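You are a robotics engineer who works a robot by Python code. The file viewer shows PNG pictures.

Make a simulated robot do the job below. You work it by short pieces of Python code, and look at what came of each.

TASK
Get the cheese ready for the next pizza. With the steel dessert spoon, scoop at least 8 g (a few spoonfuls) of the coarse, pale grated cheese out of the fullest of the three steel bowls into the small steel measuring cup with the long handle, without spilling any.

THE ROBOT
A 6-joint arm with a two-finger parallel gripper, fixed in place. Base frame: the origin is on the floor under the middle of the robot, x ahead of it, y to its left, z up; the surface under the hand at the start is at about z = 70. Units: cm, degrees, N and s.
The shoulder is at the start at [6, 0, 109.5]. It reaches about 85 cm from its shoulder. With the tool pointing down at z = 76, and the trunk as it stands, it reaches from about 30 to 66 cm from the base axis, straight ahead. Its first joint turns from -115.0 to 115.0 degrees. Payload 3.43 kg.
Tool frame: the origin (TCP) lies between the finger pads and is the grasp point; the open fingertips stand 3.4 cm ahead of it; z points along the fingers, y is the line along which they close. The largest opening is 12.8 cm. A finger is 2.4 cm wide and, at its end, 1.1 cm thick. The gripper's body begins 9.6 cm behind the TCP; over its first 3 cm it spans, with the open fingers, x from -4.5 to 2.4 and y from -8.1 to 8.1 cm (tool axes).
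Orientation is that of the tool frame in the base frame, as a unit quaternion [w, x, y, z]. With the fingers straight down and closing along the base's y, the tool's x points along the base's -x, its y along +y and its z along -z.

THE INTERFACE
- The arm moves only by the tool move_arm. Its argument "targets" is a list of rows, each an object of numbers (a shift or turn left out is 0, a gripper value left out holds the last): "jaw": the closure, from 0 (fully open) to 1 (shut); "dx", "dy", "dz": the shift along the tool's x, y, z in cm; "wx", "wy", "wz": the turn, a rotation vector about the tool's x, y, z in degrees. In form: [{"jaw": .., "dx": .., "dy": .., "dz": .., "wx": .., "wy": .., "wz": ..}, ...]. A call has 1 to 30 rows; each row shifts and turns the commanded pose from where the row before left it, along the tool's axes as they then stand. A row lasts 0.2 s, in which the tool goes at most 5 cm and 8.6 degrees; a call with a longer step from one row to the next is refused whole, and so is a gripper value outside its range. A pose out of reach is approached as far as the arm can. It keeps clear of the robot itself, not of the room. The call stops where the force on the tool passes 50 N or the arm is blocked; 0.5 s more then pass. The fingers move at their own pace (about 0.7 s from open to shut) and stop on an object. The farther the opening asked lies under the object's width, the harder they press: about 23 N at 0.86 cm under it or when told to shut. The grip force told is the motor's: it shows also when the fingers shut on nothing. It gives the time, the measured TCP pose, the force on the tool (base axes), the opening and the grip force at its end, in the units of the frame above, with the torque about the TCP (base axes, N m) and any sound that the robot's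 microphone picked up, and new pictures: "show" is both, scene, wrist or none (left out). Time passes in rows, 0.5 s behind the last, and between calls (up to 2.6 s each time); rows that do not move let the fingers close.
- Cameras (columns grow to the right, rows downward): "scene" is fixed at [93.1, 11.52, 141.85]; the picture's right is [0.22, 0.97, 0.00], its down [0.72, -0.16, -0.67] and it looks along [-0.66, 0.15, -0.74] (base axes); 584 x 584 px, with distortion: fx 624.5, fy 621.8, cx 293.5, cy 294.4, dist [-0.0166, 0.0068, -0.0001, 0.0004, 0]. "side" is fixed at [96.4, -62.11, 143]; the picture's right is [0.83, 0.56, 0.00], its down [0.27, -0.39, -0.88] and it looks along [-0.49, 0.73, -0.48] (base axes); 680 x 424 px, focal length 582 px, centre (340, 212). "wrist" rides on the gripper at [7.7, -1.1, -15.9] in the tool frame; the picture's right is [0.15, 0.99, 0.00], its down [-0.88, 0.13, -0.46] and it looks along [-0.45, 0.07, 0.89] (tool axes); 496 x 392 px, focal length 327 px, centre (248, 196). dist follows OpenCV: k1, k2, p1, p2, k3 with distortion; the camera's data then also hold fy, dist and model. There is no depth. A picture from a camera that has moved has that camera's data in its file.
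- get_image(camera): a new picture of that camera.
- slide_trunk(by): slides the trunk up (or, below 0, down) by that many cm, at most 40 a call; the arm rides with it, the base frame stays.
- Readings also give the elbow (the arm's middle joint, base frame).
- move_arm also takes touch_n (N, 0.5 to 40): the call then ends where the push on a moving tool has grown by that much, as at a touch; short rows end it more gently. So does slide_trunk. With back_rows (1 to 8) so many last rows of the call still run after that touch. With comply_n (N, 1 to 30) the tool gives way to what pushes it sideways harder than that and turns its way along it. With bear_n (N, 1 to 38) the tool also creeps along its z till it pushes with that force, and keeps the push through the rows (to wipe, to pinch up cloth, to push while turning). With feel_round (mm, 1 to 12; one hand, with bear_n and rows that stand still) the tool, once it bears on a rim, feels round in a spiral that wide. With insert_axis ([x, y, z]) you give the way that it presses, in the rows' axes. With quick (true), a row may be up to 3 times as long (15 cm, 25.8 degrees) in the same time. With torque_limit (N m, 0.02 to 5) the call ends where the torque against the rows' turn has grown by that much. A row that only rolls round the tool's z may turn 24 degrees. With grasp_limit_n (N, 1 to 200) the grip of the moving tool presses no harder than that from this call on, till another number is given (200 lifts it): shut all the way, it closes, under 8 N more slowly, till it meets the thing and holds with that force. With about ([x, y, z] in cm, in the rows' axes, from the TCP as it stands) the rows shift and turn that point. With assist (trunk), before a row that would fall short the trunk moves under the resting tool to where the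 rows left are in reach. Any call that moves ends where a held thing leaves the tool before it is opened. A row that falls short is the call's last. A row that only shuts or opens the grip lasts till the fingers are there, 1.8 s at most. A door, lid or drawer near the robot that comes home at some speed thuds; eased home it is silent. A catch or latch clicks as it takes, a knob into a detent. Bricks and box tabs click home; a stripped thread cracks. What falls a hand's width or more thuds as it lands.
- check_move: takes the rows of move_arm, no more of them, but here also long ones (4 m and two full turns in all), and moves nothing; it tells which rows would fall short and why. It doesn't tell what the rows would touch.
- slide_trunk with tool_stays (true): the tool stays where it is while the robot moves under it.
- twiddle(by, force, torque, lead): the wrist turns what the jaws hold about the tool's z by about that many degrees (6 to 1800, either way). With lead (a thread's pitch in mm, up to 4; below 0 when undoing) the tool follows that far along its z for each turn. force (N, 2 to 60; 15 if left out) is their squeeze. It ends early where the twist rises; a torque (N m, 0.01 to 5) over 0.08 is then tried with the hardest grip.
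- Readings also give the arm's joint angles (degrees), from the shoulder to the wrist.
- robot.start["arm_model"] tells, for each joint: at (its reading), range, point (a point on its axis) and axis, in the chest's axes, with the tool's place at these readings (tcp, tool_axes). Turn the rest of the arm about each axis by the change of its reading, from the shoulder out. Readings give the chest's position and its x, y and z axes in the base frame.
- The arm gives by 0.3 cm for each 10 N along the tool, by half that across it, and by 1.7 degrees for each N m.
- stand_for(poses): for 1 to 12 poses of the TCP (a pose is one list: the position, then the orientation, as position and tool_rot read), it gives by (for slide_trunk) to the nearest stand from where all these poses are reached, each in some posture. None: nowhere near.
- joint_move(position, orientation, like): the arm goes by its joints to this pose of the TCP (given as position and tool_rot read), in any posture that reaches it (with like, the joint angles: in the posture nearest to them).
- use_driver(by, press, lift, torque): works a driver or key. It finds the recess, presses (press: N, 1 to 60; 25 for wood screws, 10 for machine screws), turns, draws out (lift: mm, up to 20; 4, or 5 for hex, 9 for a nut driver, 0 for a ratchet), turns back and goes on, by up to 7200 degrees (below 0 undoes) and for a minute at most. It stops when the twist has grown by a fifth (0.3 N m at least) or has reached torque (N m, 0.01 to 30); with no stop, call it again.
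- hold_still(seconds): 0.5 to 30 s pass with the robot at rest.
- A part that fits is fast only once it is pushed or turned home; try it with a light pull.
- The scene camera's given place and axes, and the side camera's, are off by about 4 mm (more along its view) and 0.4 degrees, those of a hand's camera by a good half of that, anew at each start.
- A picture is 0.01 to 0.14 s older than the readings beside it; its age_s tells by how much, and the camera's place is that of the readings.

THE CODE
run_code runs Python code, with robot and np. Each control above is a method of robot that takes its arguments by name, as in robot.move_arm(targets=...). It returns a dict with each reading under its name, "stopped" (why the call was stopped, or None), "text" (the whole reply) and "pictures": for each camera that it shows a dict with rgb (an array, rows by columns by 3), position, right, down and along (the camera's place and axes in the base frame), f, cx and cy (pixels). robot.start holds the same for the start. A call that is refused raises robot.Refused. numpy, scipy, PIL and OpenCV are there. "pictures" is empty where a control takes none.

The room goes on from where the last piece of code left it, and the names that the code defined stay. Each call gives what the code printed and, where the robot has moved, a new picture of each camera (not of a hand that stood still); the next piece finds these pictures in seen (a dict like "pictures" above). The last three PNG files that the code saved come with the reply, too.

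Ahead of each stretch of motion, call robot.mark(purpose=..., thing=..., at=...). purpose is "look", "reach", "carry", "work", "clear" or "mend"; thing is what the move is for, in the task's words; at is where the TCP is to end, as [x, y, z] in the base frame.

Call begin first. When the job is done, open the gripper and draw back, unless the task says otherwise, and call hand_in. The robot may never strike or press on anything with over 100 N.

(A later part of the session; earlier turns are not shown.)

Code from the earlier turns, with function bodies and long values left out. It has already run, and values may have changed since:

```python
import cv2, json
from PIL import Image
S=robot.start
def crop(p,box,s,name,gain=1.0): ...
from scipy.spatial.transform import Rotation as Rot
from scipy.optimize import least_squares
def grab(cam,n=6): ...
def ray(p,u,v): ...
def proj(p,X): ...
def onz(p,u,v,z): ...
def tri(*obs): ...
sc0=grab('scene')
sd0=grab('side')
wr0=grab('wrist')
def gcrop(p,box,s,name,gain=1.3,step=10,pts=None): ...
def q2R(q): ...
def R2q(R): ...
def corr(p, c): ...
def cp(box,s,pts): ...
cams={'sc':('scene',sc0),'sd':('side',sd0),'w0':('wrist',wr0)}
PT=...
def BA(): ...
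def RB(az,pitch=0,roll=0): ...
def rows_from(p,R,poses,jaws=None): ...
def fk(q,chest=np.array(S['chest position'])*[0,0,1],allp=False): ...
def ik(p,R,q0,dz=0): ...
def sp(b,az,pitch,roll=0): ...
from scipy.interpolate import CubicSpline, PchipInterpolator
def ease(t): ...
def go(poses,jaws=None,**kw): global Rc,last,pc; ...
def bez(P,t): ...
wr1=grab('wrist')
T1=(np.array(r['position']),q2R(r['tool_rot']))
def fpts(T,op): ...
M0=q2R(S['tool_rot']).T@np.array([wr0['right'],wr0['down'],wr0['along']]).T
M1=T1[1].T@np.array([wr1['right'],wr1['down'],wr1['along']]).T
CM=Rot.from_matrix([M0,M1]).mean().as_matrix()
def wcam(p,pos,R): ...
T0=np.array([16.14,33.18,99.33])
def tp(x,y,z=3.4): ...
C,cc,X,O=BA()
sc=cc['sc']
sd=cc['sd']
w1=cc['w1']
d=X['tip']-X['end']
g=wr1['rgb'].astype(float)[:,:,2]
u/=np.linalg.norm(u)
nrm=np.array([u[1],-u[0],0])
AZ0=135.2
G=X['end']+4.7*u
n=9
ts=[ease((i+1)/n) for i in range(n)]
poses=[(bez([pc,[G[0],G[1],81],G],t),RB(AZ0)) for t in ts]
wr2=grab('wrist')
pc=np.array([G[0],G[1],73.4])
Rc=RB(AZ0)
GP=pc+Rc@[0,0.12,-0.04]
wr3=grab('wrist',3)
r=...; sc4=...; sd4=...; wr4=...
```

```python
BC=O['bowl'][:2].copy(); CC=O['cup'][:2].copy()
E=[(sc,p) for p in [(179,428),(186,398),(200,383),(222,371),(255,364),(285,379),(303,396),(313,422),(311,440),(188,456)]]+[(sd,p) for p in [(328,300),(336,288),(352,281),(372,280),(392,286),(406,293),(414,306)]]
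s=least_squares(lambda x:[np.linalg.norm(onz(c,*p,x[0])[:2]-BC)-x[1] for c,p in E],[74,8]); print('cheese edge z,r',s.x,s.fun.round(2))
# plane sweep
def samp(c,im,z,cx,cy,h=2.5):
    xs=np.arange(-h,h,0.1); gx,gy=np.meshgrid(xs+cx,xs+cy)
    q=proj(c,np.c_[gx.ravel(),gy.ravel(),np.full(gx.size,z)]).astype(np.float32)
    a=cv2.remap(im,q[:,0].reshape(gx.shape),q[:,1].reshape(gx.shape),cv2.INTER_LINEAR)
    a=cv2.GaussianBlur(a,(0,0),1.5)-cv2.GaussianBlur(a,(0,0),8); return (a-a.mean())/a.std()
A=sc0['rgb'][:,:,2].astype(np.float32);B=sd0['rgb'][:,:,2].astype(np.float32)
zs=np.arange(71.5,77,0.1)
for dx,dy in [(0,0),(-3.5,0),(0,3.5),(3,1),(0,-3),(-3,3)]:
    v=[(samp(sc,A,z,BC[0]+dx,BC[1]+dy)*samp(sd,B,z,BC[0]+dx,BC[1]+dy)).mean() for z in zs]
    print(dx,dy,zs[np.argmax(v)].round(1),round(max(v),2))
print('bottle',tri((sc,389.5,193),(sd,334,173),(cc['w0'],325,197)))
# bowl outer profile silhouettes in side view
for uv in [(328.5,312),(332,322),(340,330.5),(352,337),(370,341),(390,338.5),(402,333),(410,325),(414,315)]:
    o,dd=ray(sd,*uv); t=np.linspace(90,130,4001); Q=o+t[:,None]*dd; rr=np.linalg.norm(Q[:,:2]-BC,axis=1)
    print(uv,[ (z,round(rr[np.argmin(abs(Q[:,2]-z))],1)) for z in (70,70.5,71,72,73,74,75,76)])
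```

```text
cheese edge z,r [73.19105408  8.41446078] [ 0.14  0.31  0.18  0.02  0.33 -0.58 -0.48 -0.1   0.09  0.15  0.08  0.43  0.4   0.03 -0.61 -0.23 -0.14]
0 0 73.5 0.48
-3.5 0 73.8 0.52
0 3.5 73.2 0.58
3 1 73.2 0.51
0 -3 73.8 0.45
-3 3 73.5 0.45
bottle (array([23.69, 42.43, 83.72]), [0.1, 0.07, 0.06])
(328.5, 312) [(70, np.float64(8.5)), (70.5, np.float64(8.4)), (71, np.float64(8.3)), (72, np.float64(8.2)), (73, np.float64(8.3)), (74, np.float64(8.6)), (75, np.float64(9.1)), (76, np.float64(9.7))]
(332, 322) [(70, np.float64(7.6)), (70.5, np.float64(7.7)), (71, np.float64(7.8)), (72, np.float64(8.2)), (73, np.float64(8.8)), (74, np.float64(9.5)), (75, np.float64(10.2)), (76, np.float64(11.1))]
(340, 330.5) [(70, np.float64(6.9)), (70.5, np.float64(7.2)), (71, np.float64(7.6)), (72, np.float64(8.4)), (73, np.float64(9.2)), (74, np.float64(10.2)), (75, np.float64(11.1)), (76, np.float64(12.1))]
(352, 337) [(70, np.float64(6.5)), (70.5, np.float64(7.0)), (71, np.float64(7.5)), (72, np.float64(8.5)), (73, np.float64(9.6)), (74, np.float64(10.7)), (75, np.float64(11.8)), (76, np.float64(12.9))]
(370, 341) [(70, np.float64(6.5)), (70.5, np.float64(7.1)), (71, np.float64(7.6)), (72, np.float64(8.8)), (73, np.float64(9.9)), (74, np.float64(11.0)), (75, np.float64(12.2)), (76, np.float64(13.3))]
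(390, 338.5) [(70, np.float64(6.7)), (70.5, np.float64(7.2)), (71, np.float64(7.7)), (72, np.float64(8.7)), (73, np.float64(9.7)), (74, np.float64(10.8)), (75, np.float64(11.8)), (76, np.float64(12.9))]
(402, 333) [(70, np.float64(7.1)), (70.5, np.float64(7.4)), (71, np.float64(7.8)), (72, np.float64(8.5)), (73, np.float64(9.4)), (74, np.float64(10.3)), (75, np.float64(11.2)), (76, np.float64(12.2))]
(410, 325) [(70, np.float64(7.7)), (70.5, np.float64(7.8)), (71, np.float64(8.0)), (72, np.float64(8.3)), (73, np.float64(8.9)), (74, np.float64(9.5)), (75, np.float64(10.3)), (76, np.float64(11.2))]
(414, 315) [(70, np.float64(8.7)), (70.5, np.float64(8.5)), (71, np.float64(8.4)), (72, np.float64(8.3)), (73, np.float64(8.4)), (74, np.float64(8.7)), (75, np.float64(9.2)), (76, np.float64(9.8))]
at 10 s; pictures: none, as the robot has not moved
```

```python
AZ=125
UA=np.array([np.cos(np.radians(AZ)),np.sin(np.radians(AZ))]); LA=np.array([UA[1],-UA[0]])
TIP=np.array([13.7,0,2.0]);NECK=np.array([7.75,0,2.4]);END=np.array([-4.7,0,3.2])
def tippose(s,z,pitch,lat=0,cen=None,az=None):
    az=AZ if az is None else az
    ua=np.array([np.cos(np.radians(az)),np.sin(np.radians(az))]); la=np.array([ua[1],-ua[0]])
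    cen=BC if cen is None else cen
    R=RB(az,pitch); t=np.r_[cen+s*ua+lat*la,z]; return t-R@TIP,R
pe,Re=tippose(-0.5,77,42)
print(pe)
n=16; ts=[ease((i+1)/n) for i in range(n)]
poses=[]
for t in ts:
    p=bez([pc,[41,38,92],[46,12,92],pe+[0,0,4],pe],t)
    poses.append((p,RB(AZ0+(AZ-AZ0)*t,42*ease(np.clip((t-0.25)/0.75,0,1)))))
lad=np.array([X['ladle']+(np.array([55,35,75])-X['ladle'])*k for k in np.linspace(0,1,10)])
for p,R in poses:
    pts=np.array([p+R@(END+(TIP-END)*k) for k in np.linspace(0,1,20)])
    print(p.round(1),(p+R@TIP).round(1),(p+R@END).round(1),'lad',np.linalg.norm(pts[:,None]-lad[None],axis=2).min().round(1),'bot',np.linalg.norm(pts[:,:2]-[23.7,42.4],axis=1).min().round(1))
print(max(np.linalg.norm([r['dx'],r['dy'],r['dz']]) for r in rows_from(pc,Rc,poses)),max(np.linalg.norm([r['wx'],r['wy'],r['wz']]) for r in rows_from(pc,Rc,poses)))
print(robot.check_move(targets=rows_from(pc,Rc,poses))['text'])
```

```text
[56.35956694  7.73984265 87.65337896]
[40.9 43.8 80.6] [31.2 53.5 78.6] [44.2 40.5 77.4] lad 9.0 bot 13.1
[40.9 42.9 82. ] [31.3 52.6 80. ] [44.3 39.5 78.8] lad 8.0 bot 12.6
[41.2 41.  83.9] [31.6 50.8 81.9] [44.4 37.6 80.7] lad 7.0 bot 11.5
[41.7 38.  85.9] [32.2 47.9 83.9] [44.9 34.6 82.7] lad 7.1 bot 10.1
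[42.5 33.9 87.8] [33.2 44.  85.8] [45.7 30.5 84.6] lad 9.1 bot 9.7
[43.9 29.1 89.3] [34.7 39.3 87.1] [47.  25.6 86.2] lad 11.4 bot 11.5
[45.6 24.  90.3] [36.7 34.2 87.2] [48.9 20.3 87.5] lad 13.5 bot 15.4
[47.7 19.2 90.9] [39.2 29.2 86.3] [51.  15.2 88.6] lad 14.7 bot 20.4
[49.9 15.1 91. ] [42.1 24.7 84.8] [53.3 10.8 89.5] lad 16.5 bot 25.5
[52.  11.9 90.8] [44.9 20.9 83. ] [55.4  7.5 90. ] lad 18.2 bot 30.2
[53.8  9.8 90.3] [47.4 18.2 81.3] [57.2  5.3 90.1] lad 19.4 bot 33.9
[55.1  8.6 89.7] [49.3 16.4 79.8] [58.5  4.  90. ] lad 20.1 bot 36.5
[55.9  8.  89. ] [50.5 15.4 78.6] [59.2  3.4 89.5] lad 20.4 bot 38.0
[56.2  7.8 88.3] [51.1 15.1 77.7] [59.5  3.2 89. ] lad 20.5 bot 38.7
[56.4  7.7 87.8] [51.3 15.  77.2] [59.6  3.1 88.6] lad 20.5 bot 38.9
[56.4  7.7 87.7] [51.3 15.  77. ] [59.6  3.1 88.4] lad 20.5 bot 38.9
5.486092233125776 7.597467106590074
every row is in reach
at 10 s; pictures: scene, wrist, side
```

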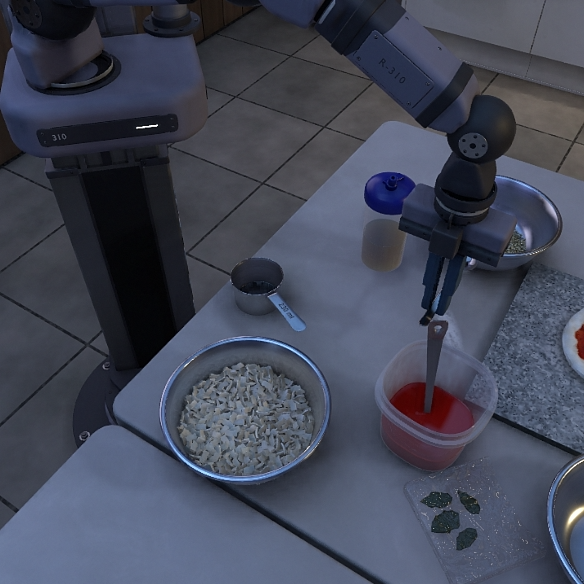

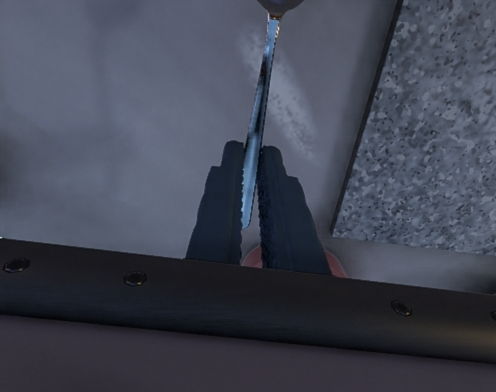

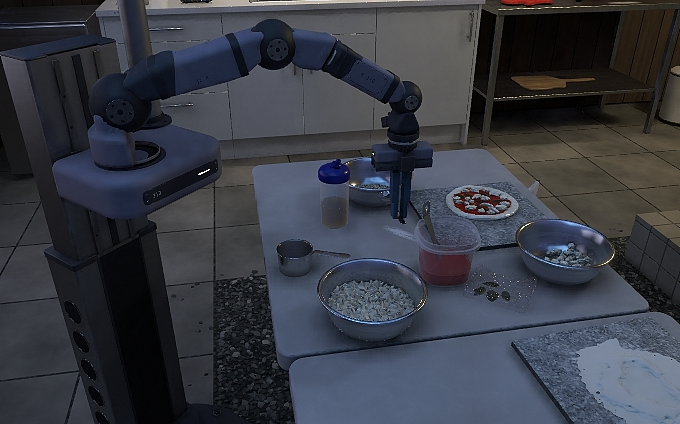

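```python
pe,Re=tippose(-3.3,76.3,44)
n=20; ts=[ease((i+1)/n) for i in range(n)]
poses=[(bez([pc,[41,38,92],[47,10,92],pe+[0,0,4],pe],t),RB(AZ0+(AZ-AZ0)*t,44*ease(np.clip((t-0.25)/0.75,0,1)))) for t in ts]
robot.mark(purpose='carry',thing='steel dessert spoon to the cheese bowl',at=[float(v) for v in pe])
r=go(poses)
def look(n=4):
    return corr(grab('scene',n),C['scene']),corr(grab('side',n),C['side']),grab('wrist',2)
def spts(): return [pc+Rc@v for v in (TIP,NECK,END)]
def around(c,Xw,hw,hh,s,name,pts=None,gain=1.2):
    q=proj(c,Xw)[0].round().astype(int); H,W=c['rgb'].shape[:2]
    gcrop(c,(max(q[0]-hw,0),max(q[1]-hh,0),min(q[0]+hw,W),min(q[1]+hh,H)),s,name,gain=gain,pts=pts)
a,b,w=look()
around(a,pc+Rc@[5,0,3],70,60,7,'a.png',spts())
around(b,pc+Rc@[5,0,3],40,45,11,'b.png',spts())
gcrop(w,(170,0,330,260),4,'c.png',step=20)
```

```text
t 14.7 pos [57.8, 5.65, 87.35] err [ 0.05 -0.11  0.09] [ 0.25 -0.07  0.02] F [0.6, 0.1, -1.0] M [-0.01, 0.01, 0.01] open 1.06 22.6 q [-25.6, 48.4, 0.0, 92.4, -61.8, 51.2, 126.5]
["joints allow a turn about the tool's z of: [40.0, -300.0]"]
at 15 s; pictures: scene, wrist, side, a.png, b.png, c.png
```

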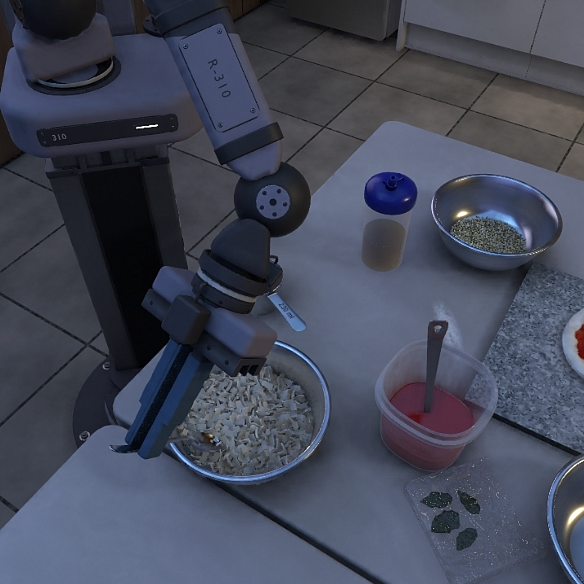

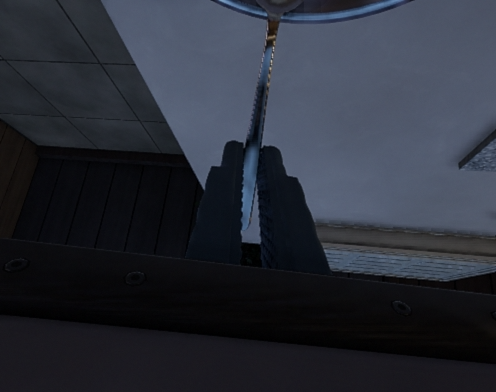

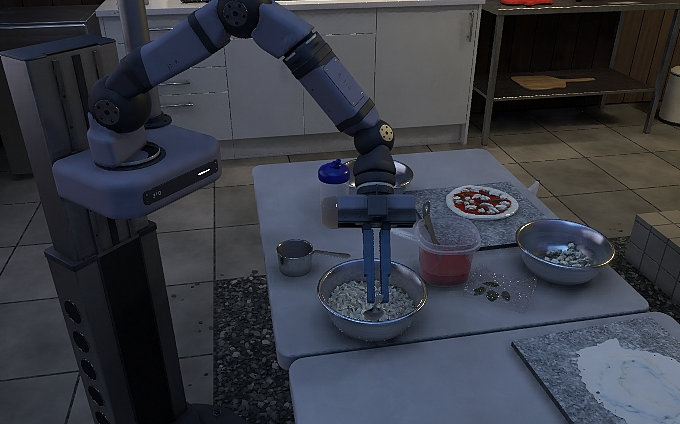

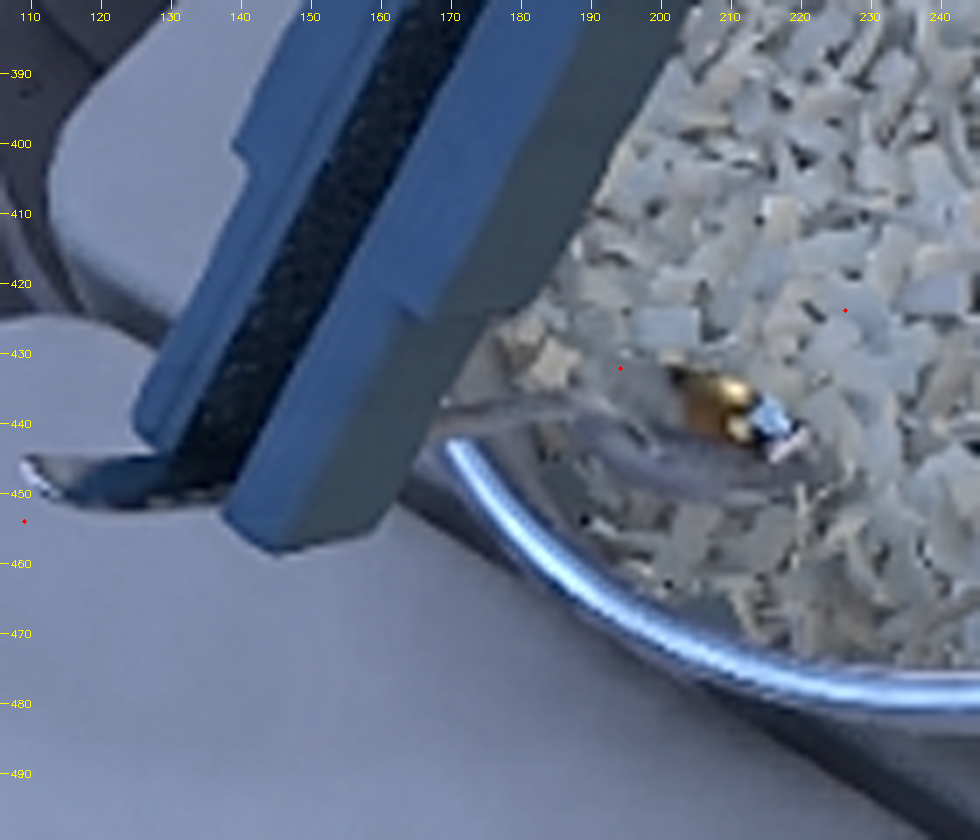

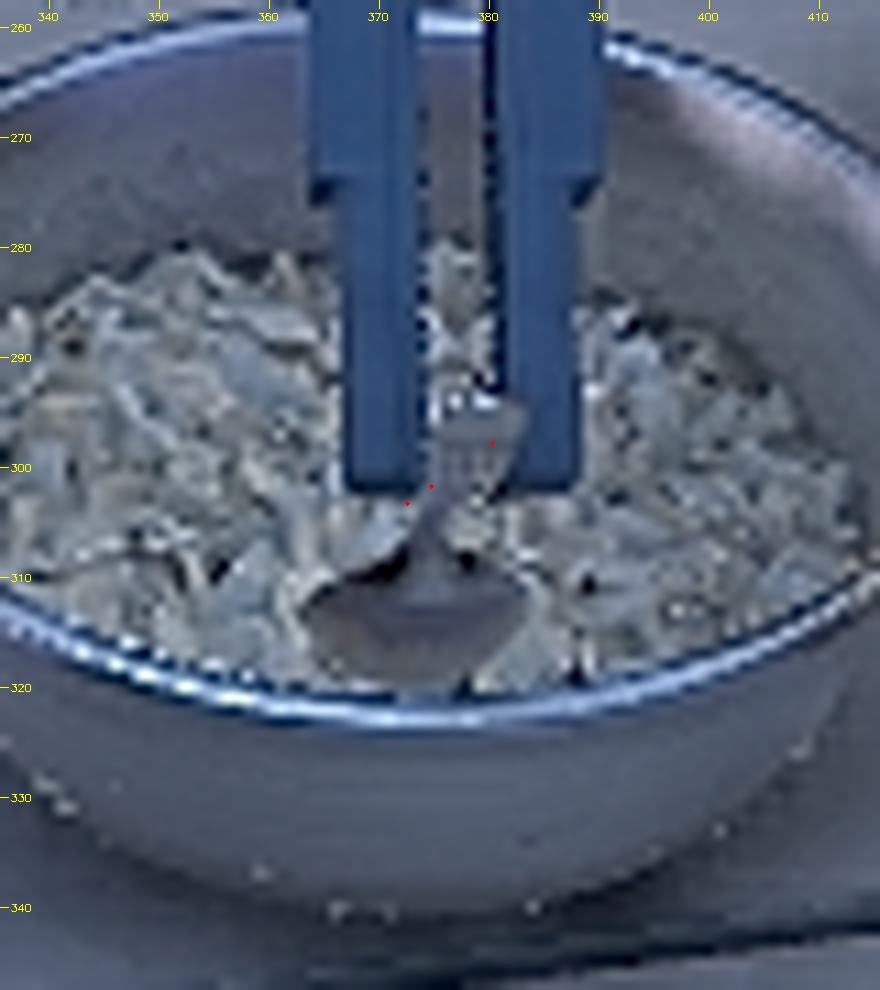

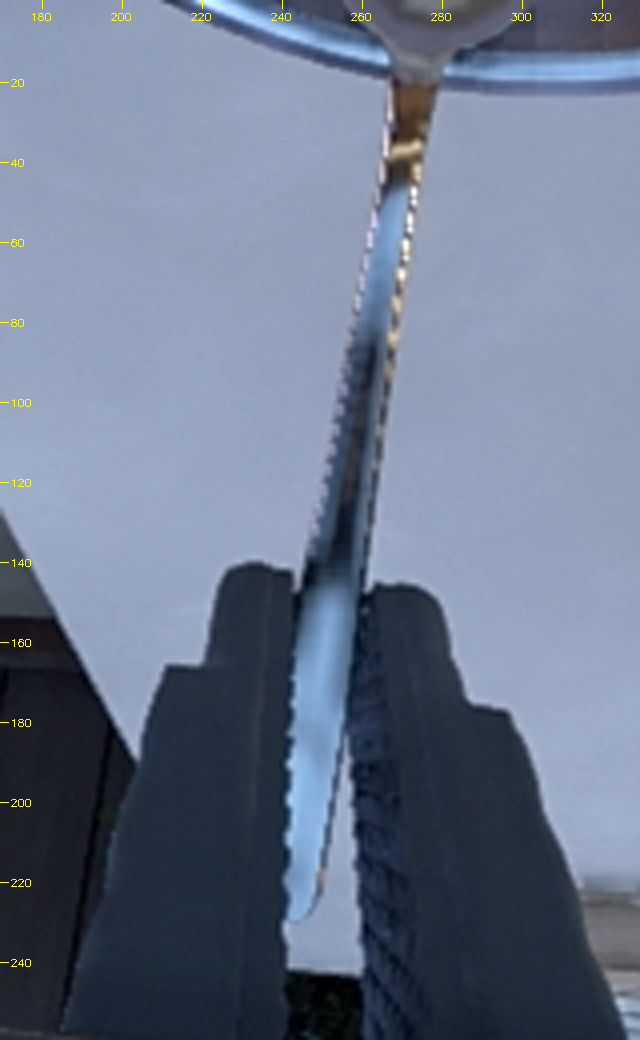

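```python
def inplane(c,u_,v_,p=None,R=None,y=0):
    p=pc if p is None else p; R=Rc if R is None else R
    o,dd=ray(c,u_,v_); o=R.T@(o-p); dd=R.T@dd; return (o+dd*(y-o[1])/dd[1]).round(2)
for nm,uv in dict(tip=(224,446.5),neck=(189,437.5),end=(109,446),h1=(170,439),h2=(125,448),fingercorner=(145.5,458.5)).items(): print(nm,inplane(a,*uv,y=1.63 if nm[0]=='f' else 0))
print('end tri',Rc.T@(tri((a,109,446),(b,380,293.8))[0]-pc))
print('neck tri',Rc.T@(tri((a,189,437.5),(b,374.5,308.5))[0]-pc))
p4=GP+[0,0,6.6];R4=RB(AZ0)
print('after lift: end',R4.T@(tri((corr(sc4,C['scene']),422.5,324),(corr(sd4,C['side']),403.3,223))[0]-p4))
print('on table: end',R4.T@(X['end']-GP),'neck',R4.T@(X['neck']-GP),'tip',R4.T@(X['tip']-GP))
ims=[np.clip(x['rgb'][0:250,215:305].astype(float)*1.6,0,255).astype(np.uint8) for x in (wr2,wr3,wr4,w)]
Image.fromarray(cv2.resize(np.hstack(ims),None,fx=4,fy=4,interpolation=cv2.INTER_CUBIC)).save('a.png')
a=corr(grab('scene',12),C['scene'])
gcrop(a,(165,415,245,470),14,'b.png',gain=1.4)
```

```text
tip [16.1   0.    5.73]
neck [7.3  0.   3.06]
end [-5.27  0.    2.19]
h1 [3.85 0.   2.75]
h2 [-2.8   0.    2.83]
fingercorner [-1.2   1.63  3.15]
end tri [-4.92826648 -0.13989889  2.51475149]
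neck tri [ 7.80188161 -0.16738767  3.45574777]
after lift: end [-4.3867446  -0.12282343  2.98      ]
on table: end [-4.69999995 -0.11934669  3.28771248] neck [ 7.77806569 -0.05811228  2.30975707] tip [13.71082584 -0.12190583  1.70852048]
at 15 s; pictures: a.png, b.png
```

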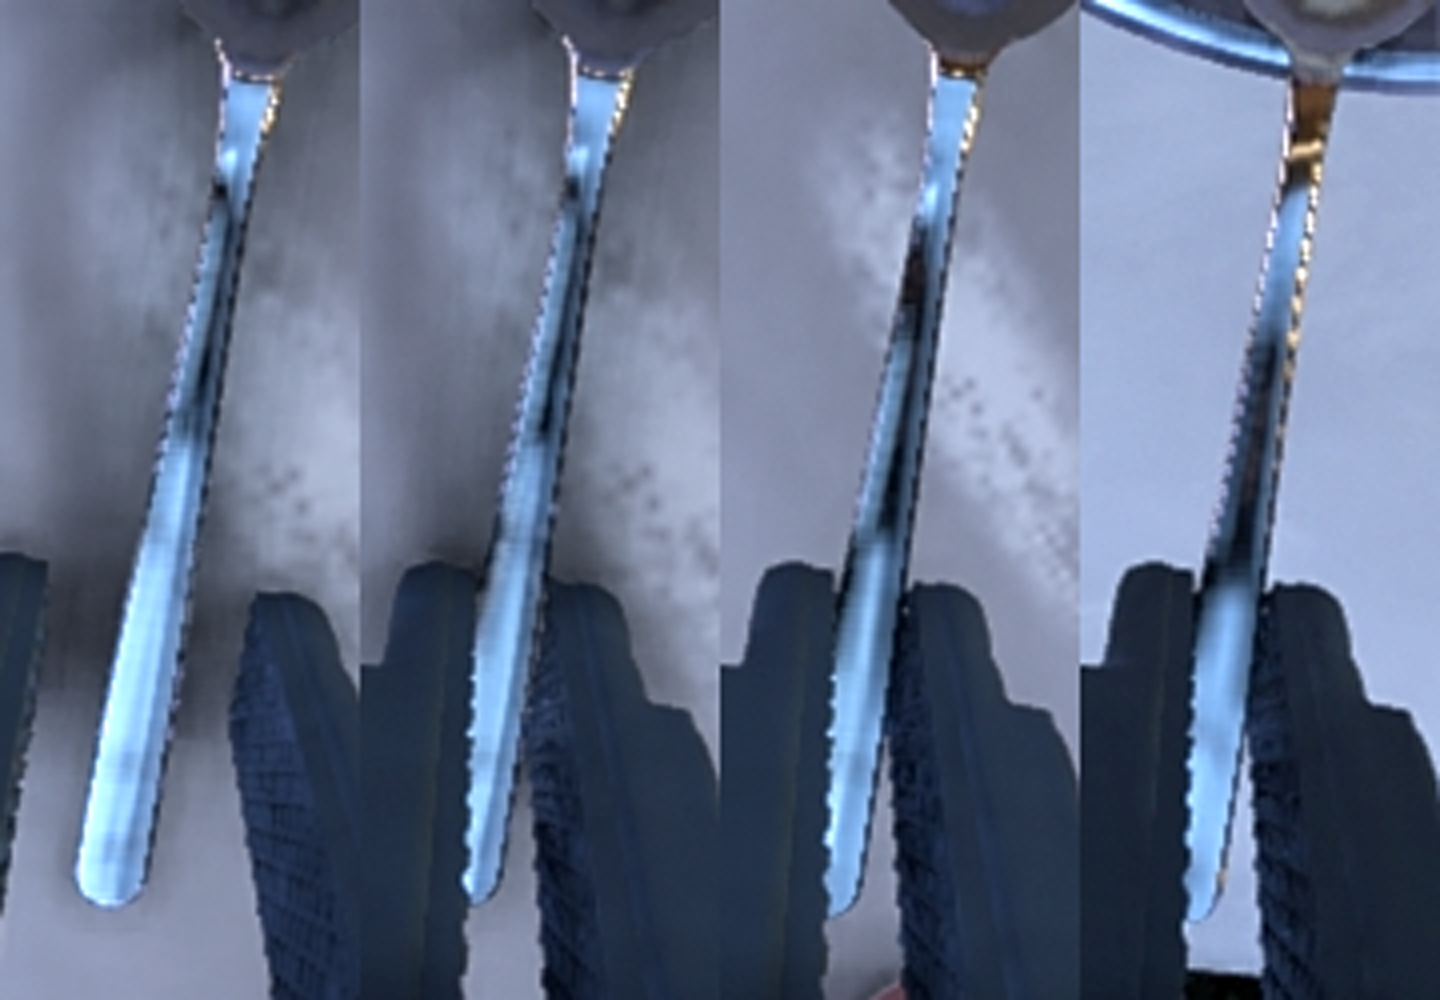

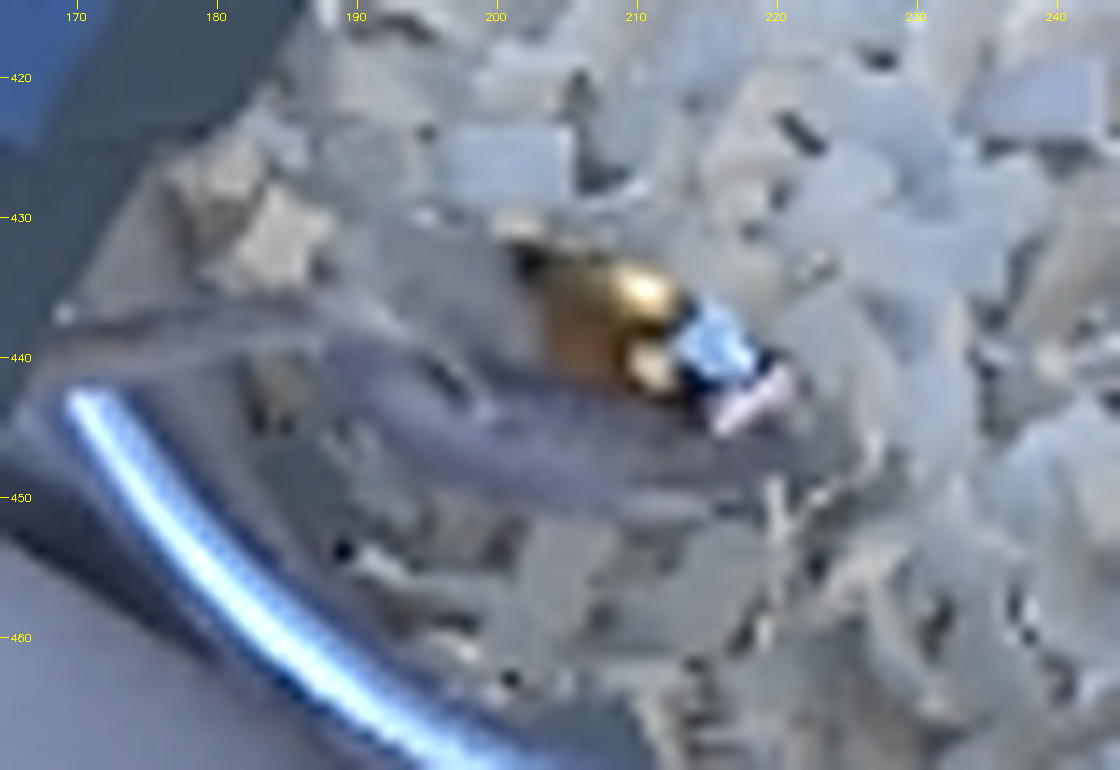

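```python
rim_px=cp((170,0),4,[(376,38),(345,55),(315,100),(290,150),(275,200),(281,250),(305,297),(338,322),(385,300),(425,255),(445,200),(440,150),(425,100),(403,55)])
def rimpt(u_,v_):
    o,dd=ray(w1,u_,v_); o=R4.T@(o-GP); dd=R4.T@dd
    t=np.linspace(25,40,3001); Q=o+t[:,None]*dd; zz=2.25+(Q[:,0]-7.78)*(1.71-2.25)/(13.71-7.78)
    return Q[np.argmin(abs(Q[:,2]-zz))]
RIM=np.array([rimpt(*q) for q in rim_px]); RIM[:,1]-=RIM[:,1].mean(); print(RIM.round(2))
HND=np.array([[-4.7,0,3.1],[-3,0,3.25],[-1,0,3.15],[1,0,2.95],[4,0,2.6],[7.78,0,2.25]])
PIV=np.array([-1,0,3.1])
def model(dl,pts=None):
    pts=np.vstack([RIM,HND]) if pts is None else np.atleast_2d(pts)
    return (pts-PIV)@Rot.from_euler('y',-dl,degrees=True).as_matrix().T+PIV
def overlay(c,Xw,hw,hh,s,sets,gain=1.3):
    q=proj(c,Xw)[0].round().astype(int); H,W=c['rgb'].shape[:2]
    x0,y0=max(q[0]-hw,0),max(q[1]-hh,0)
    im=c['rgb'][y0:y0+2*hh,x0:x0+2*hw].astype(float); im=(255*np.clip(im*gain/255,0,1)**0.8).astype(np.uint8)
    im=np.ascontiguousarray(cv2.resize(im,None,fx=s,fy=s,interpolation=cv2.INTER_CUBIC))
    for pts,col in sets:
        for q in proj(c,pts): cv2.circle(im,(int((q[0]-x0+.5)*s),int((q[1]-y0+.5)*s)),2,col,-1)
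    return im
W_=lambda m: pc+m@Rc.T
sets=[(W_(model(8)),(255,0,0)),(W_(model(12)),(0,255,0))]
b=corr(grab('side',8),C['side']); w=grab('wrist',4)
i1=overlay(a,pc+Rc@[4,0,3],66,28,9,sets); i2=overlay(b,pc+Rc@[8,0,3],22,22,18,sets)
r=robot.hold_still(seconds=2); print(r['text'])
a2,b2,w2=look(8)
i3=overlay(a2,pc+Rc@[4,0,3],66,28,9,sets); i4=overlay(b2,pc+Rc@[8,0,3],22,22,18,sets)
Image.fromarray(np.vstack([i1,i3])).save('a.png');Image.fromarray(np.hstack([i2,i4])).save('b.png')
```

```text
[[13.74 -0.11  1.71]
 [13.33 -0.71  1.74]
 [12.4  -1.22  1.83]
 [11.35 -1.63  1.93]
 [10.3  -1.83  2.02]
 [ 9.27 -1.56  2.11]
 [ 8.33 -0.87  2.2 ]
 [ 7.89 -0.03  2.24]
 [ 8.54  0.99  2.18]
 [ 9.64  1.73  2.08]
 [10.85  1.95  1.97]
 [11.82  1.65  1.88]
 [12.74  1.14  1.8 ]
 [13.51  0.51  1.73]]
t: 16.7
position: [57.8, 5.65, 87.35]
tool_rot: [0.331, 0.428, 0.823, -0.174]
wrist_force: [-0.1, -0.1, -0.3]
mean force: [0.08, -0.02, -0.56]
moment: [0.03, 0.01, 0.02]
opening: 1.06
gripper_force: 22.9
joint angles: [-25.6, 48.4, 0.0, 92.4, -61.7, 51.2, 126.4]
elbow: [27.78, 10.37, 126.61]
trunk travel left (down, up): [-77.5, 21.5]
chest position: [0.18, 0.0, 109.49]
chest axes: [[1.0, 0.0, 0.0], [0.0, 1.0, 0.0], [0.0, 0.0, 1.0]]
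at 17 s; pictures: scene, wrist, side, a.png, b.png
```

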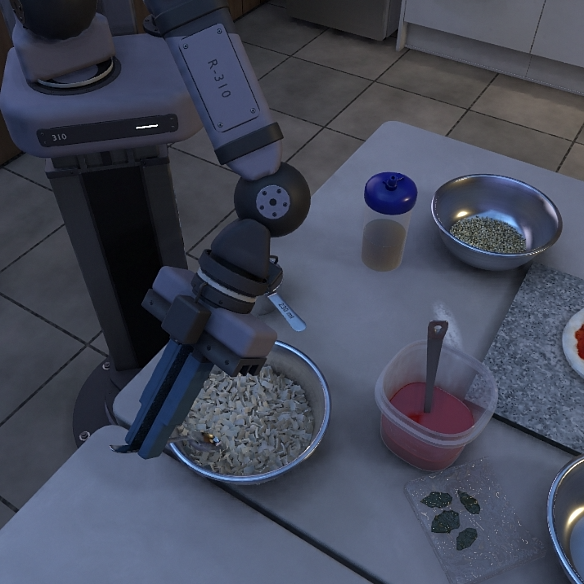

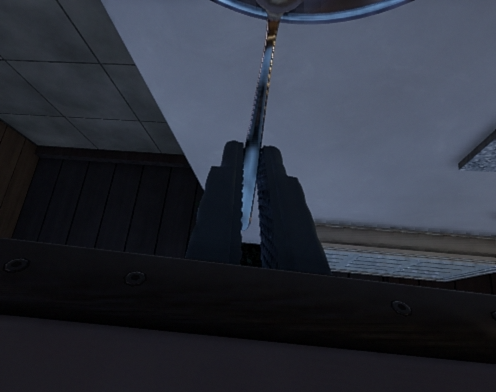

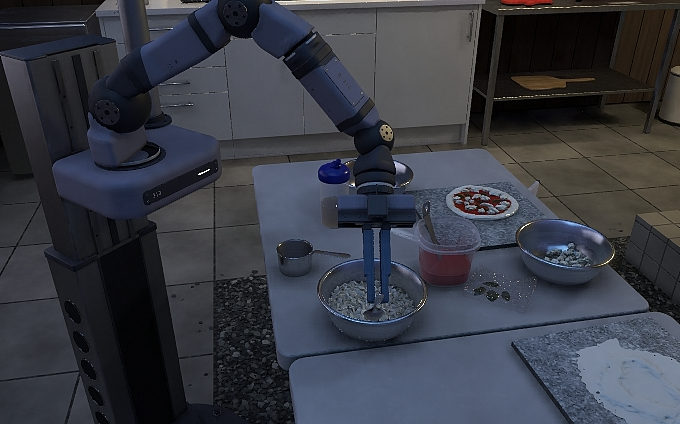

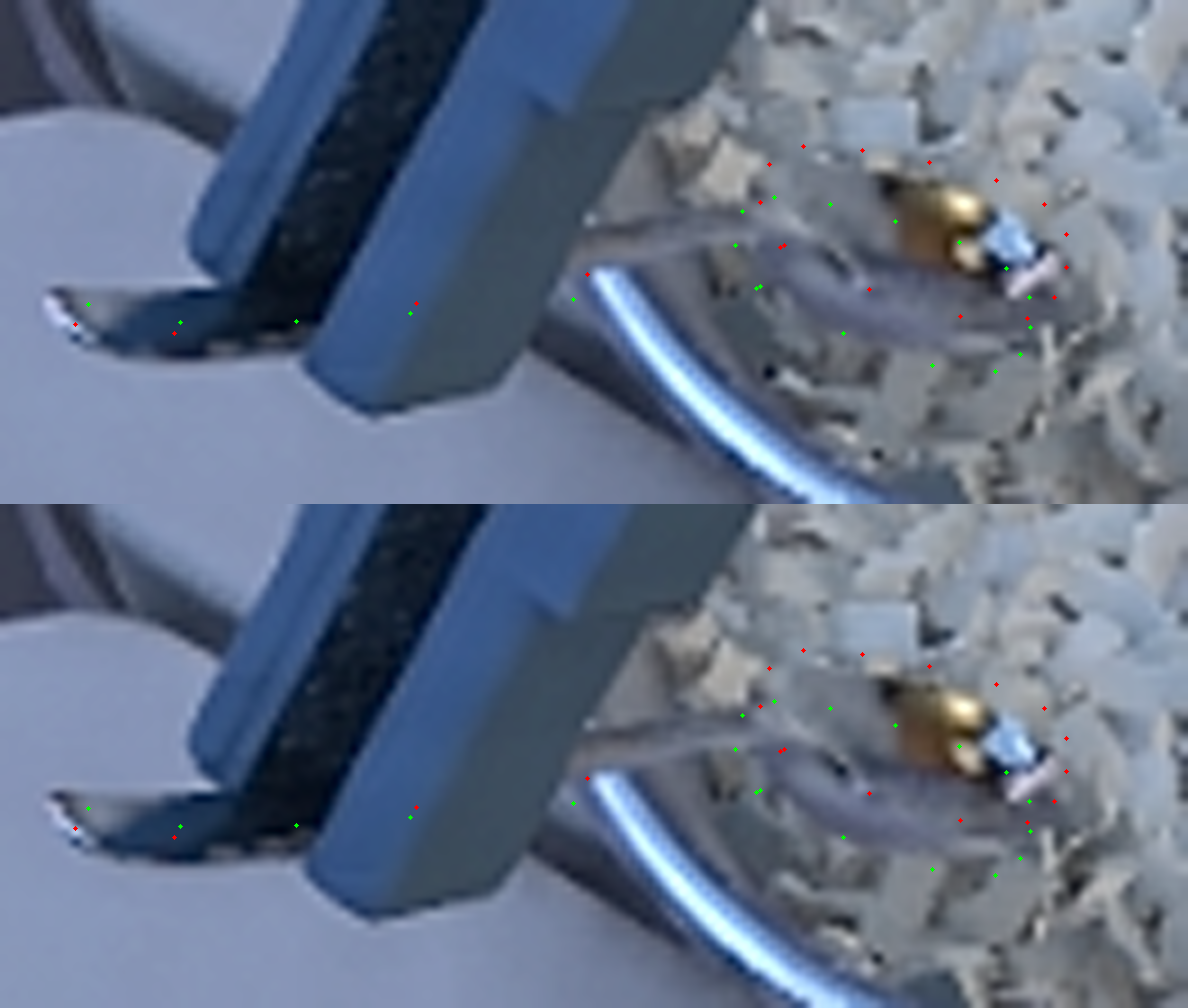

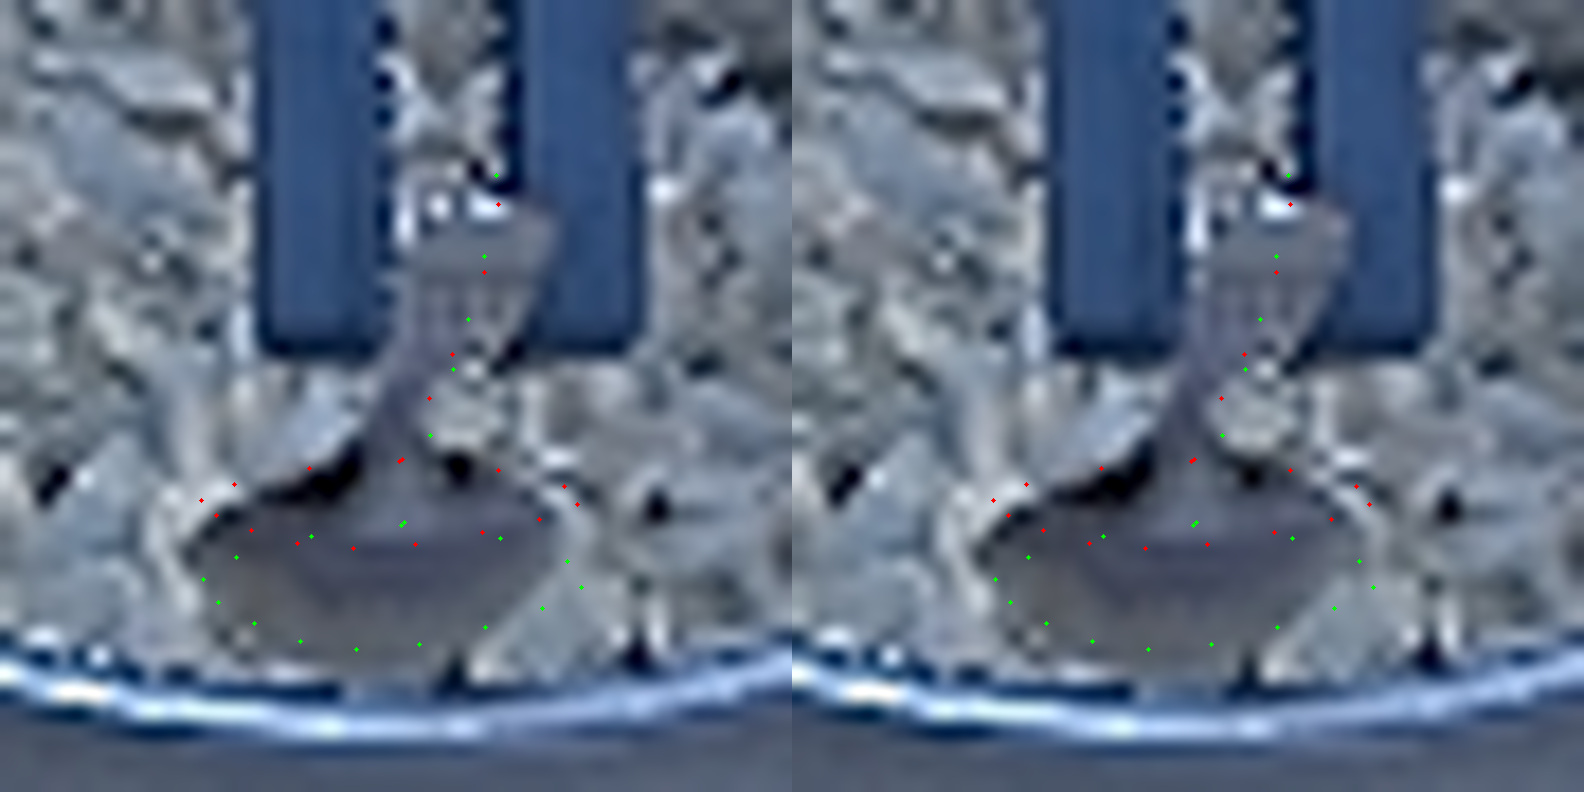

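```python
DL=9.5
def setdl(dl):
    global DL,TIP,NECK,END
    DL=dl; TIP=model(dl,[13.74,0,1.71])[0]; NECK=model(dl,[7.78,0,2.25])[0]; END=model(dl,[-4.7,0,3.1])[0]
setdl(9.5)
def spose(s,z,al,lat=0,cen=None,az=None): return tippose(s,z,al-DL+5.2,lat,cen,az)
def state(cen=None,az=None):
    az=AZ if az is None else az
    ua=np.array([np.cos(np.radians(az)),np.sin(np.radians(az))]); la=np.array([ua[1],-ua[0]])
    cen=BC if cen is None else cen
    t=pc+Rc@TIP; P=np.degrees(np.arcsin(-Rc[2,0]))
    return [(t[:2]-cen)@ua,t[2],P+DL-5.2,(t[:2]-cen)@la]
def keyed(keys,ns):
    # keys: rows of numbers; ns: rows per leg; smooth monotone interpolation, starts and ends at rest
    K=np.array(keys,float); T=np.r_[0,np.cumsum(ns)]
    from scipy.interpolate import CubicHermiteSpline
    d=PchipInterpolator(T,K).derivative()(T); d[0]*=0.3; d[-1]=0
    return CubicHermiteSpline(T,K,d)(np.arange(1,T[-1]+1))
def rimclear(p,R):
    pts=np.array([p+R@v for v in [END+(NECK-END)*k+[0,0,0.2] for k in np.linspace(0,1,25)]+[np.array([x,y,3.4]) for x in(-1.2,1.2) for y in(-1.65,1.65)]])
    rr=np.linalg.norm(pts[:,:2]-BC,axis=1); return (np.hypot(rr-10.05,pts[:,2]-77.1)-0.35).min()
print(np.round(state(),2))
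K=keyed([state(),[-2.6,73.5,42,0],[0.8,71.9,37,0],[4.5,71.9,29,0]],[4,5,6])
poses=[spose(*k) for k in K]
print([round(rimclear(*p),1) for p in poses])
robot.mark(purpose='work',thing='scoop grated cheese with the spoon',at=[float(v) for v in poses[-1][0]])
r=go(poses)
a,b,w=look(6)
def show(a,b,w,dls=None):
    dls=(DL,) if dls is None else dls
    sets=[(W_(model(d)),c) for d,c in zip(dls,[(255,0,0),(0,255,0),(0,0,255)])]
    Image.fromarray(overlay(a,pc+Rc@[5,0,3],75,50,7,sets)).save('a.png')
    i2=overlay(b,pc+Rc@[8,0,3],32,32,12,sets)
    i3=cv2.resize(np.clip(w['rgb'][0:256,200:320].astype(float)*1.6,0,255).astype(np.uint8),None,fx=3,fy=3,interpolation=cv2.INTER_CUBIC)
    Image.fromarray(np.hstack([i2,i3])).save('b.png')
show(a,b,w)
```

```text
[-4.75 74.7  48.3  -0.  ]
[np.float64(1.8), np.float64(1.8), np.float64(1.8), np.float64(1.8), np.float64(1.8), np.float64(1.8), np.float64(1.8), np.float64(1.8), np.float64(1.9), np.float64(1.9), np.float64(2.0), np.float64(2.1), np.float64(1.9), np.float64(1.7), np.float64(1.7)]
t 19.9 pos [54.66, 10.2, 81.47] err [ 0.06 -0.06  0.04] [-0.02 -0.14  0.13] F [0.6, -0.5, -1.3] M [-0.05, -0.05, -0.03] open 1.06 22.9 q [-23.9, 50.1, 0.0, 91.6, -39.6, 40.3, 110.2]
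["joints allow a turn about the tool's z of: [60.0, -280.0]"]
at 22 s; pictures: scene, wrist, side, a.png, b.png
```

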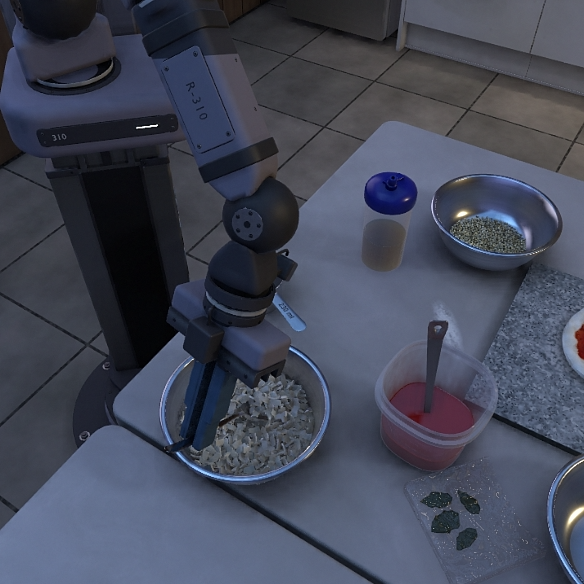

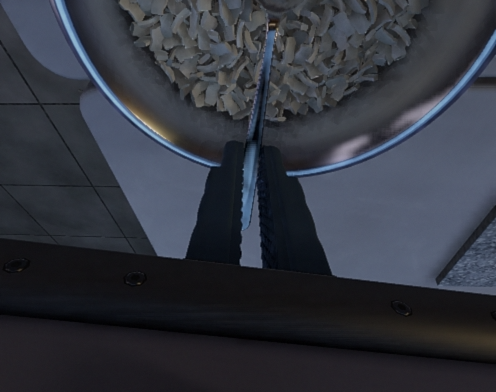

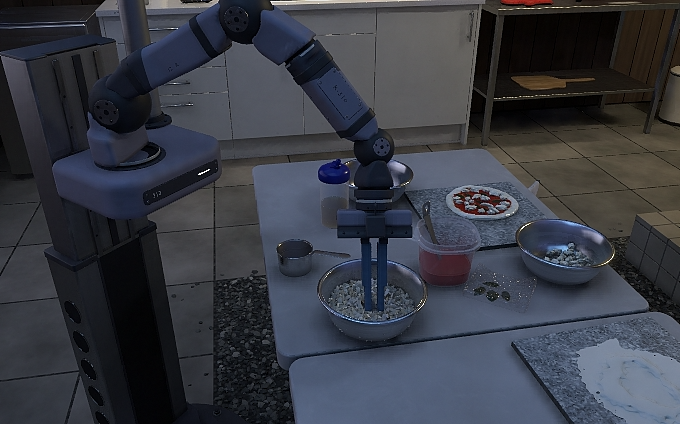

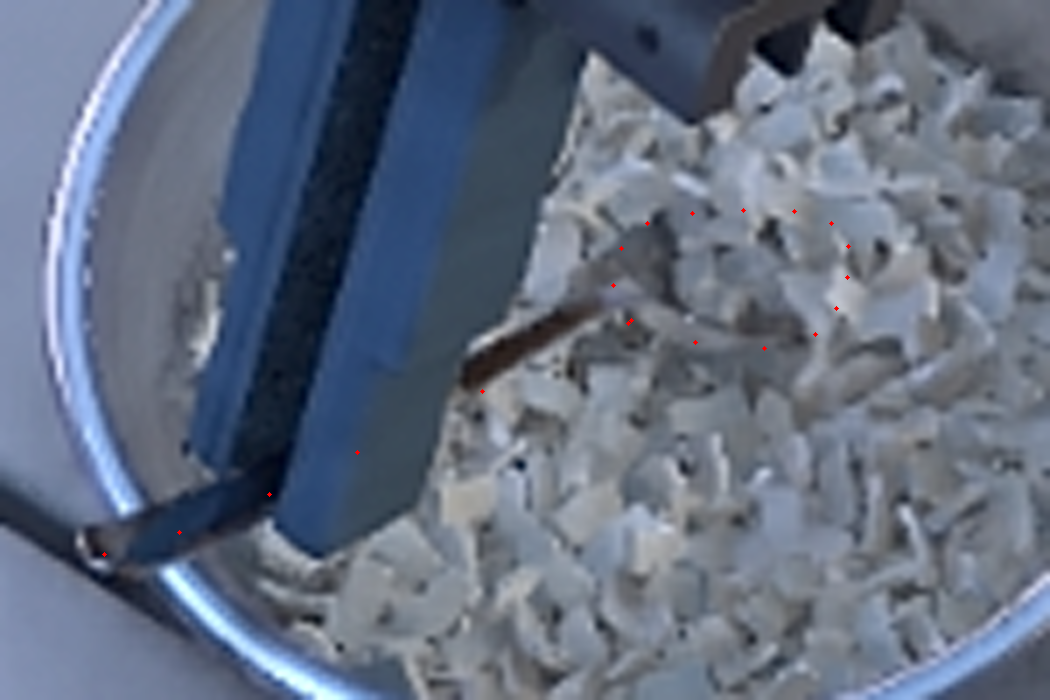

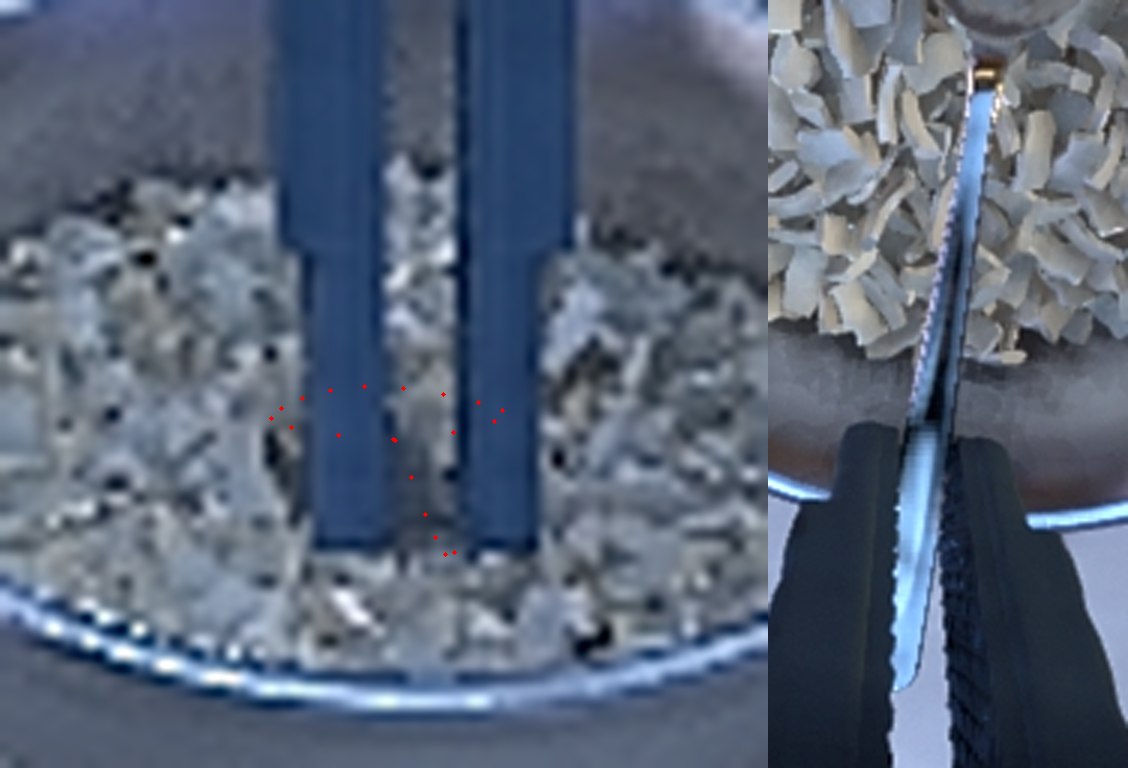

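```python
K=keyed([state(),[6.0,72.5,22,0],[6.7,74.3,13,0],[6.2,77,4,0],[4.0,79.5,-2,0]],[3,3,3,4])
poses=[spose(*k) for k in K]
print([round(float(rimclear(*p)),1) for p in poses])
r=go(poses)
a,b,w=look(6);show(a,b,w)
around(a,pc+Rc@model(DL,[10.8,0,1.9])[0],32,28,14,'c.png')
```

```text
[1.6, 1.6, 1.5, 1.2, 0.9, 0.7, 0.6, 0.6, 0.7, 0.7, 0.8, 1.2, 1.5]
t 27.2 pos [56.78, 7.0, 82.13] err [-0.04 -0.09  0.  ] [-0.2  -0.24 -0.14] F [-1.4, -0.3, -0.3] M [-0.03, -0.03, -0.03] open 1.06 22.9 q [-5.3, 56.1, 0.0, 72.3, 6.6, 54.7, 56.2]
["joints allow a turn about the tool's z of: [110.0, -220.0]"]
at 28 s; pictures: scene, wrist, side, a.png, b.png, c.png
```

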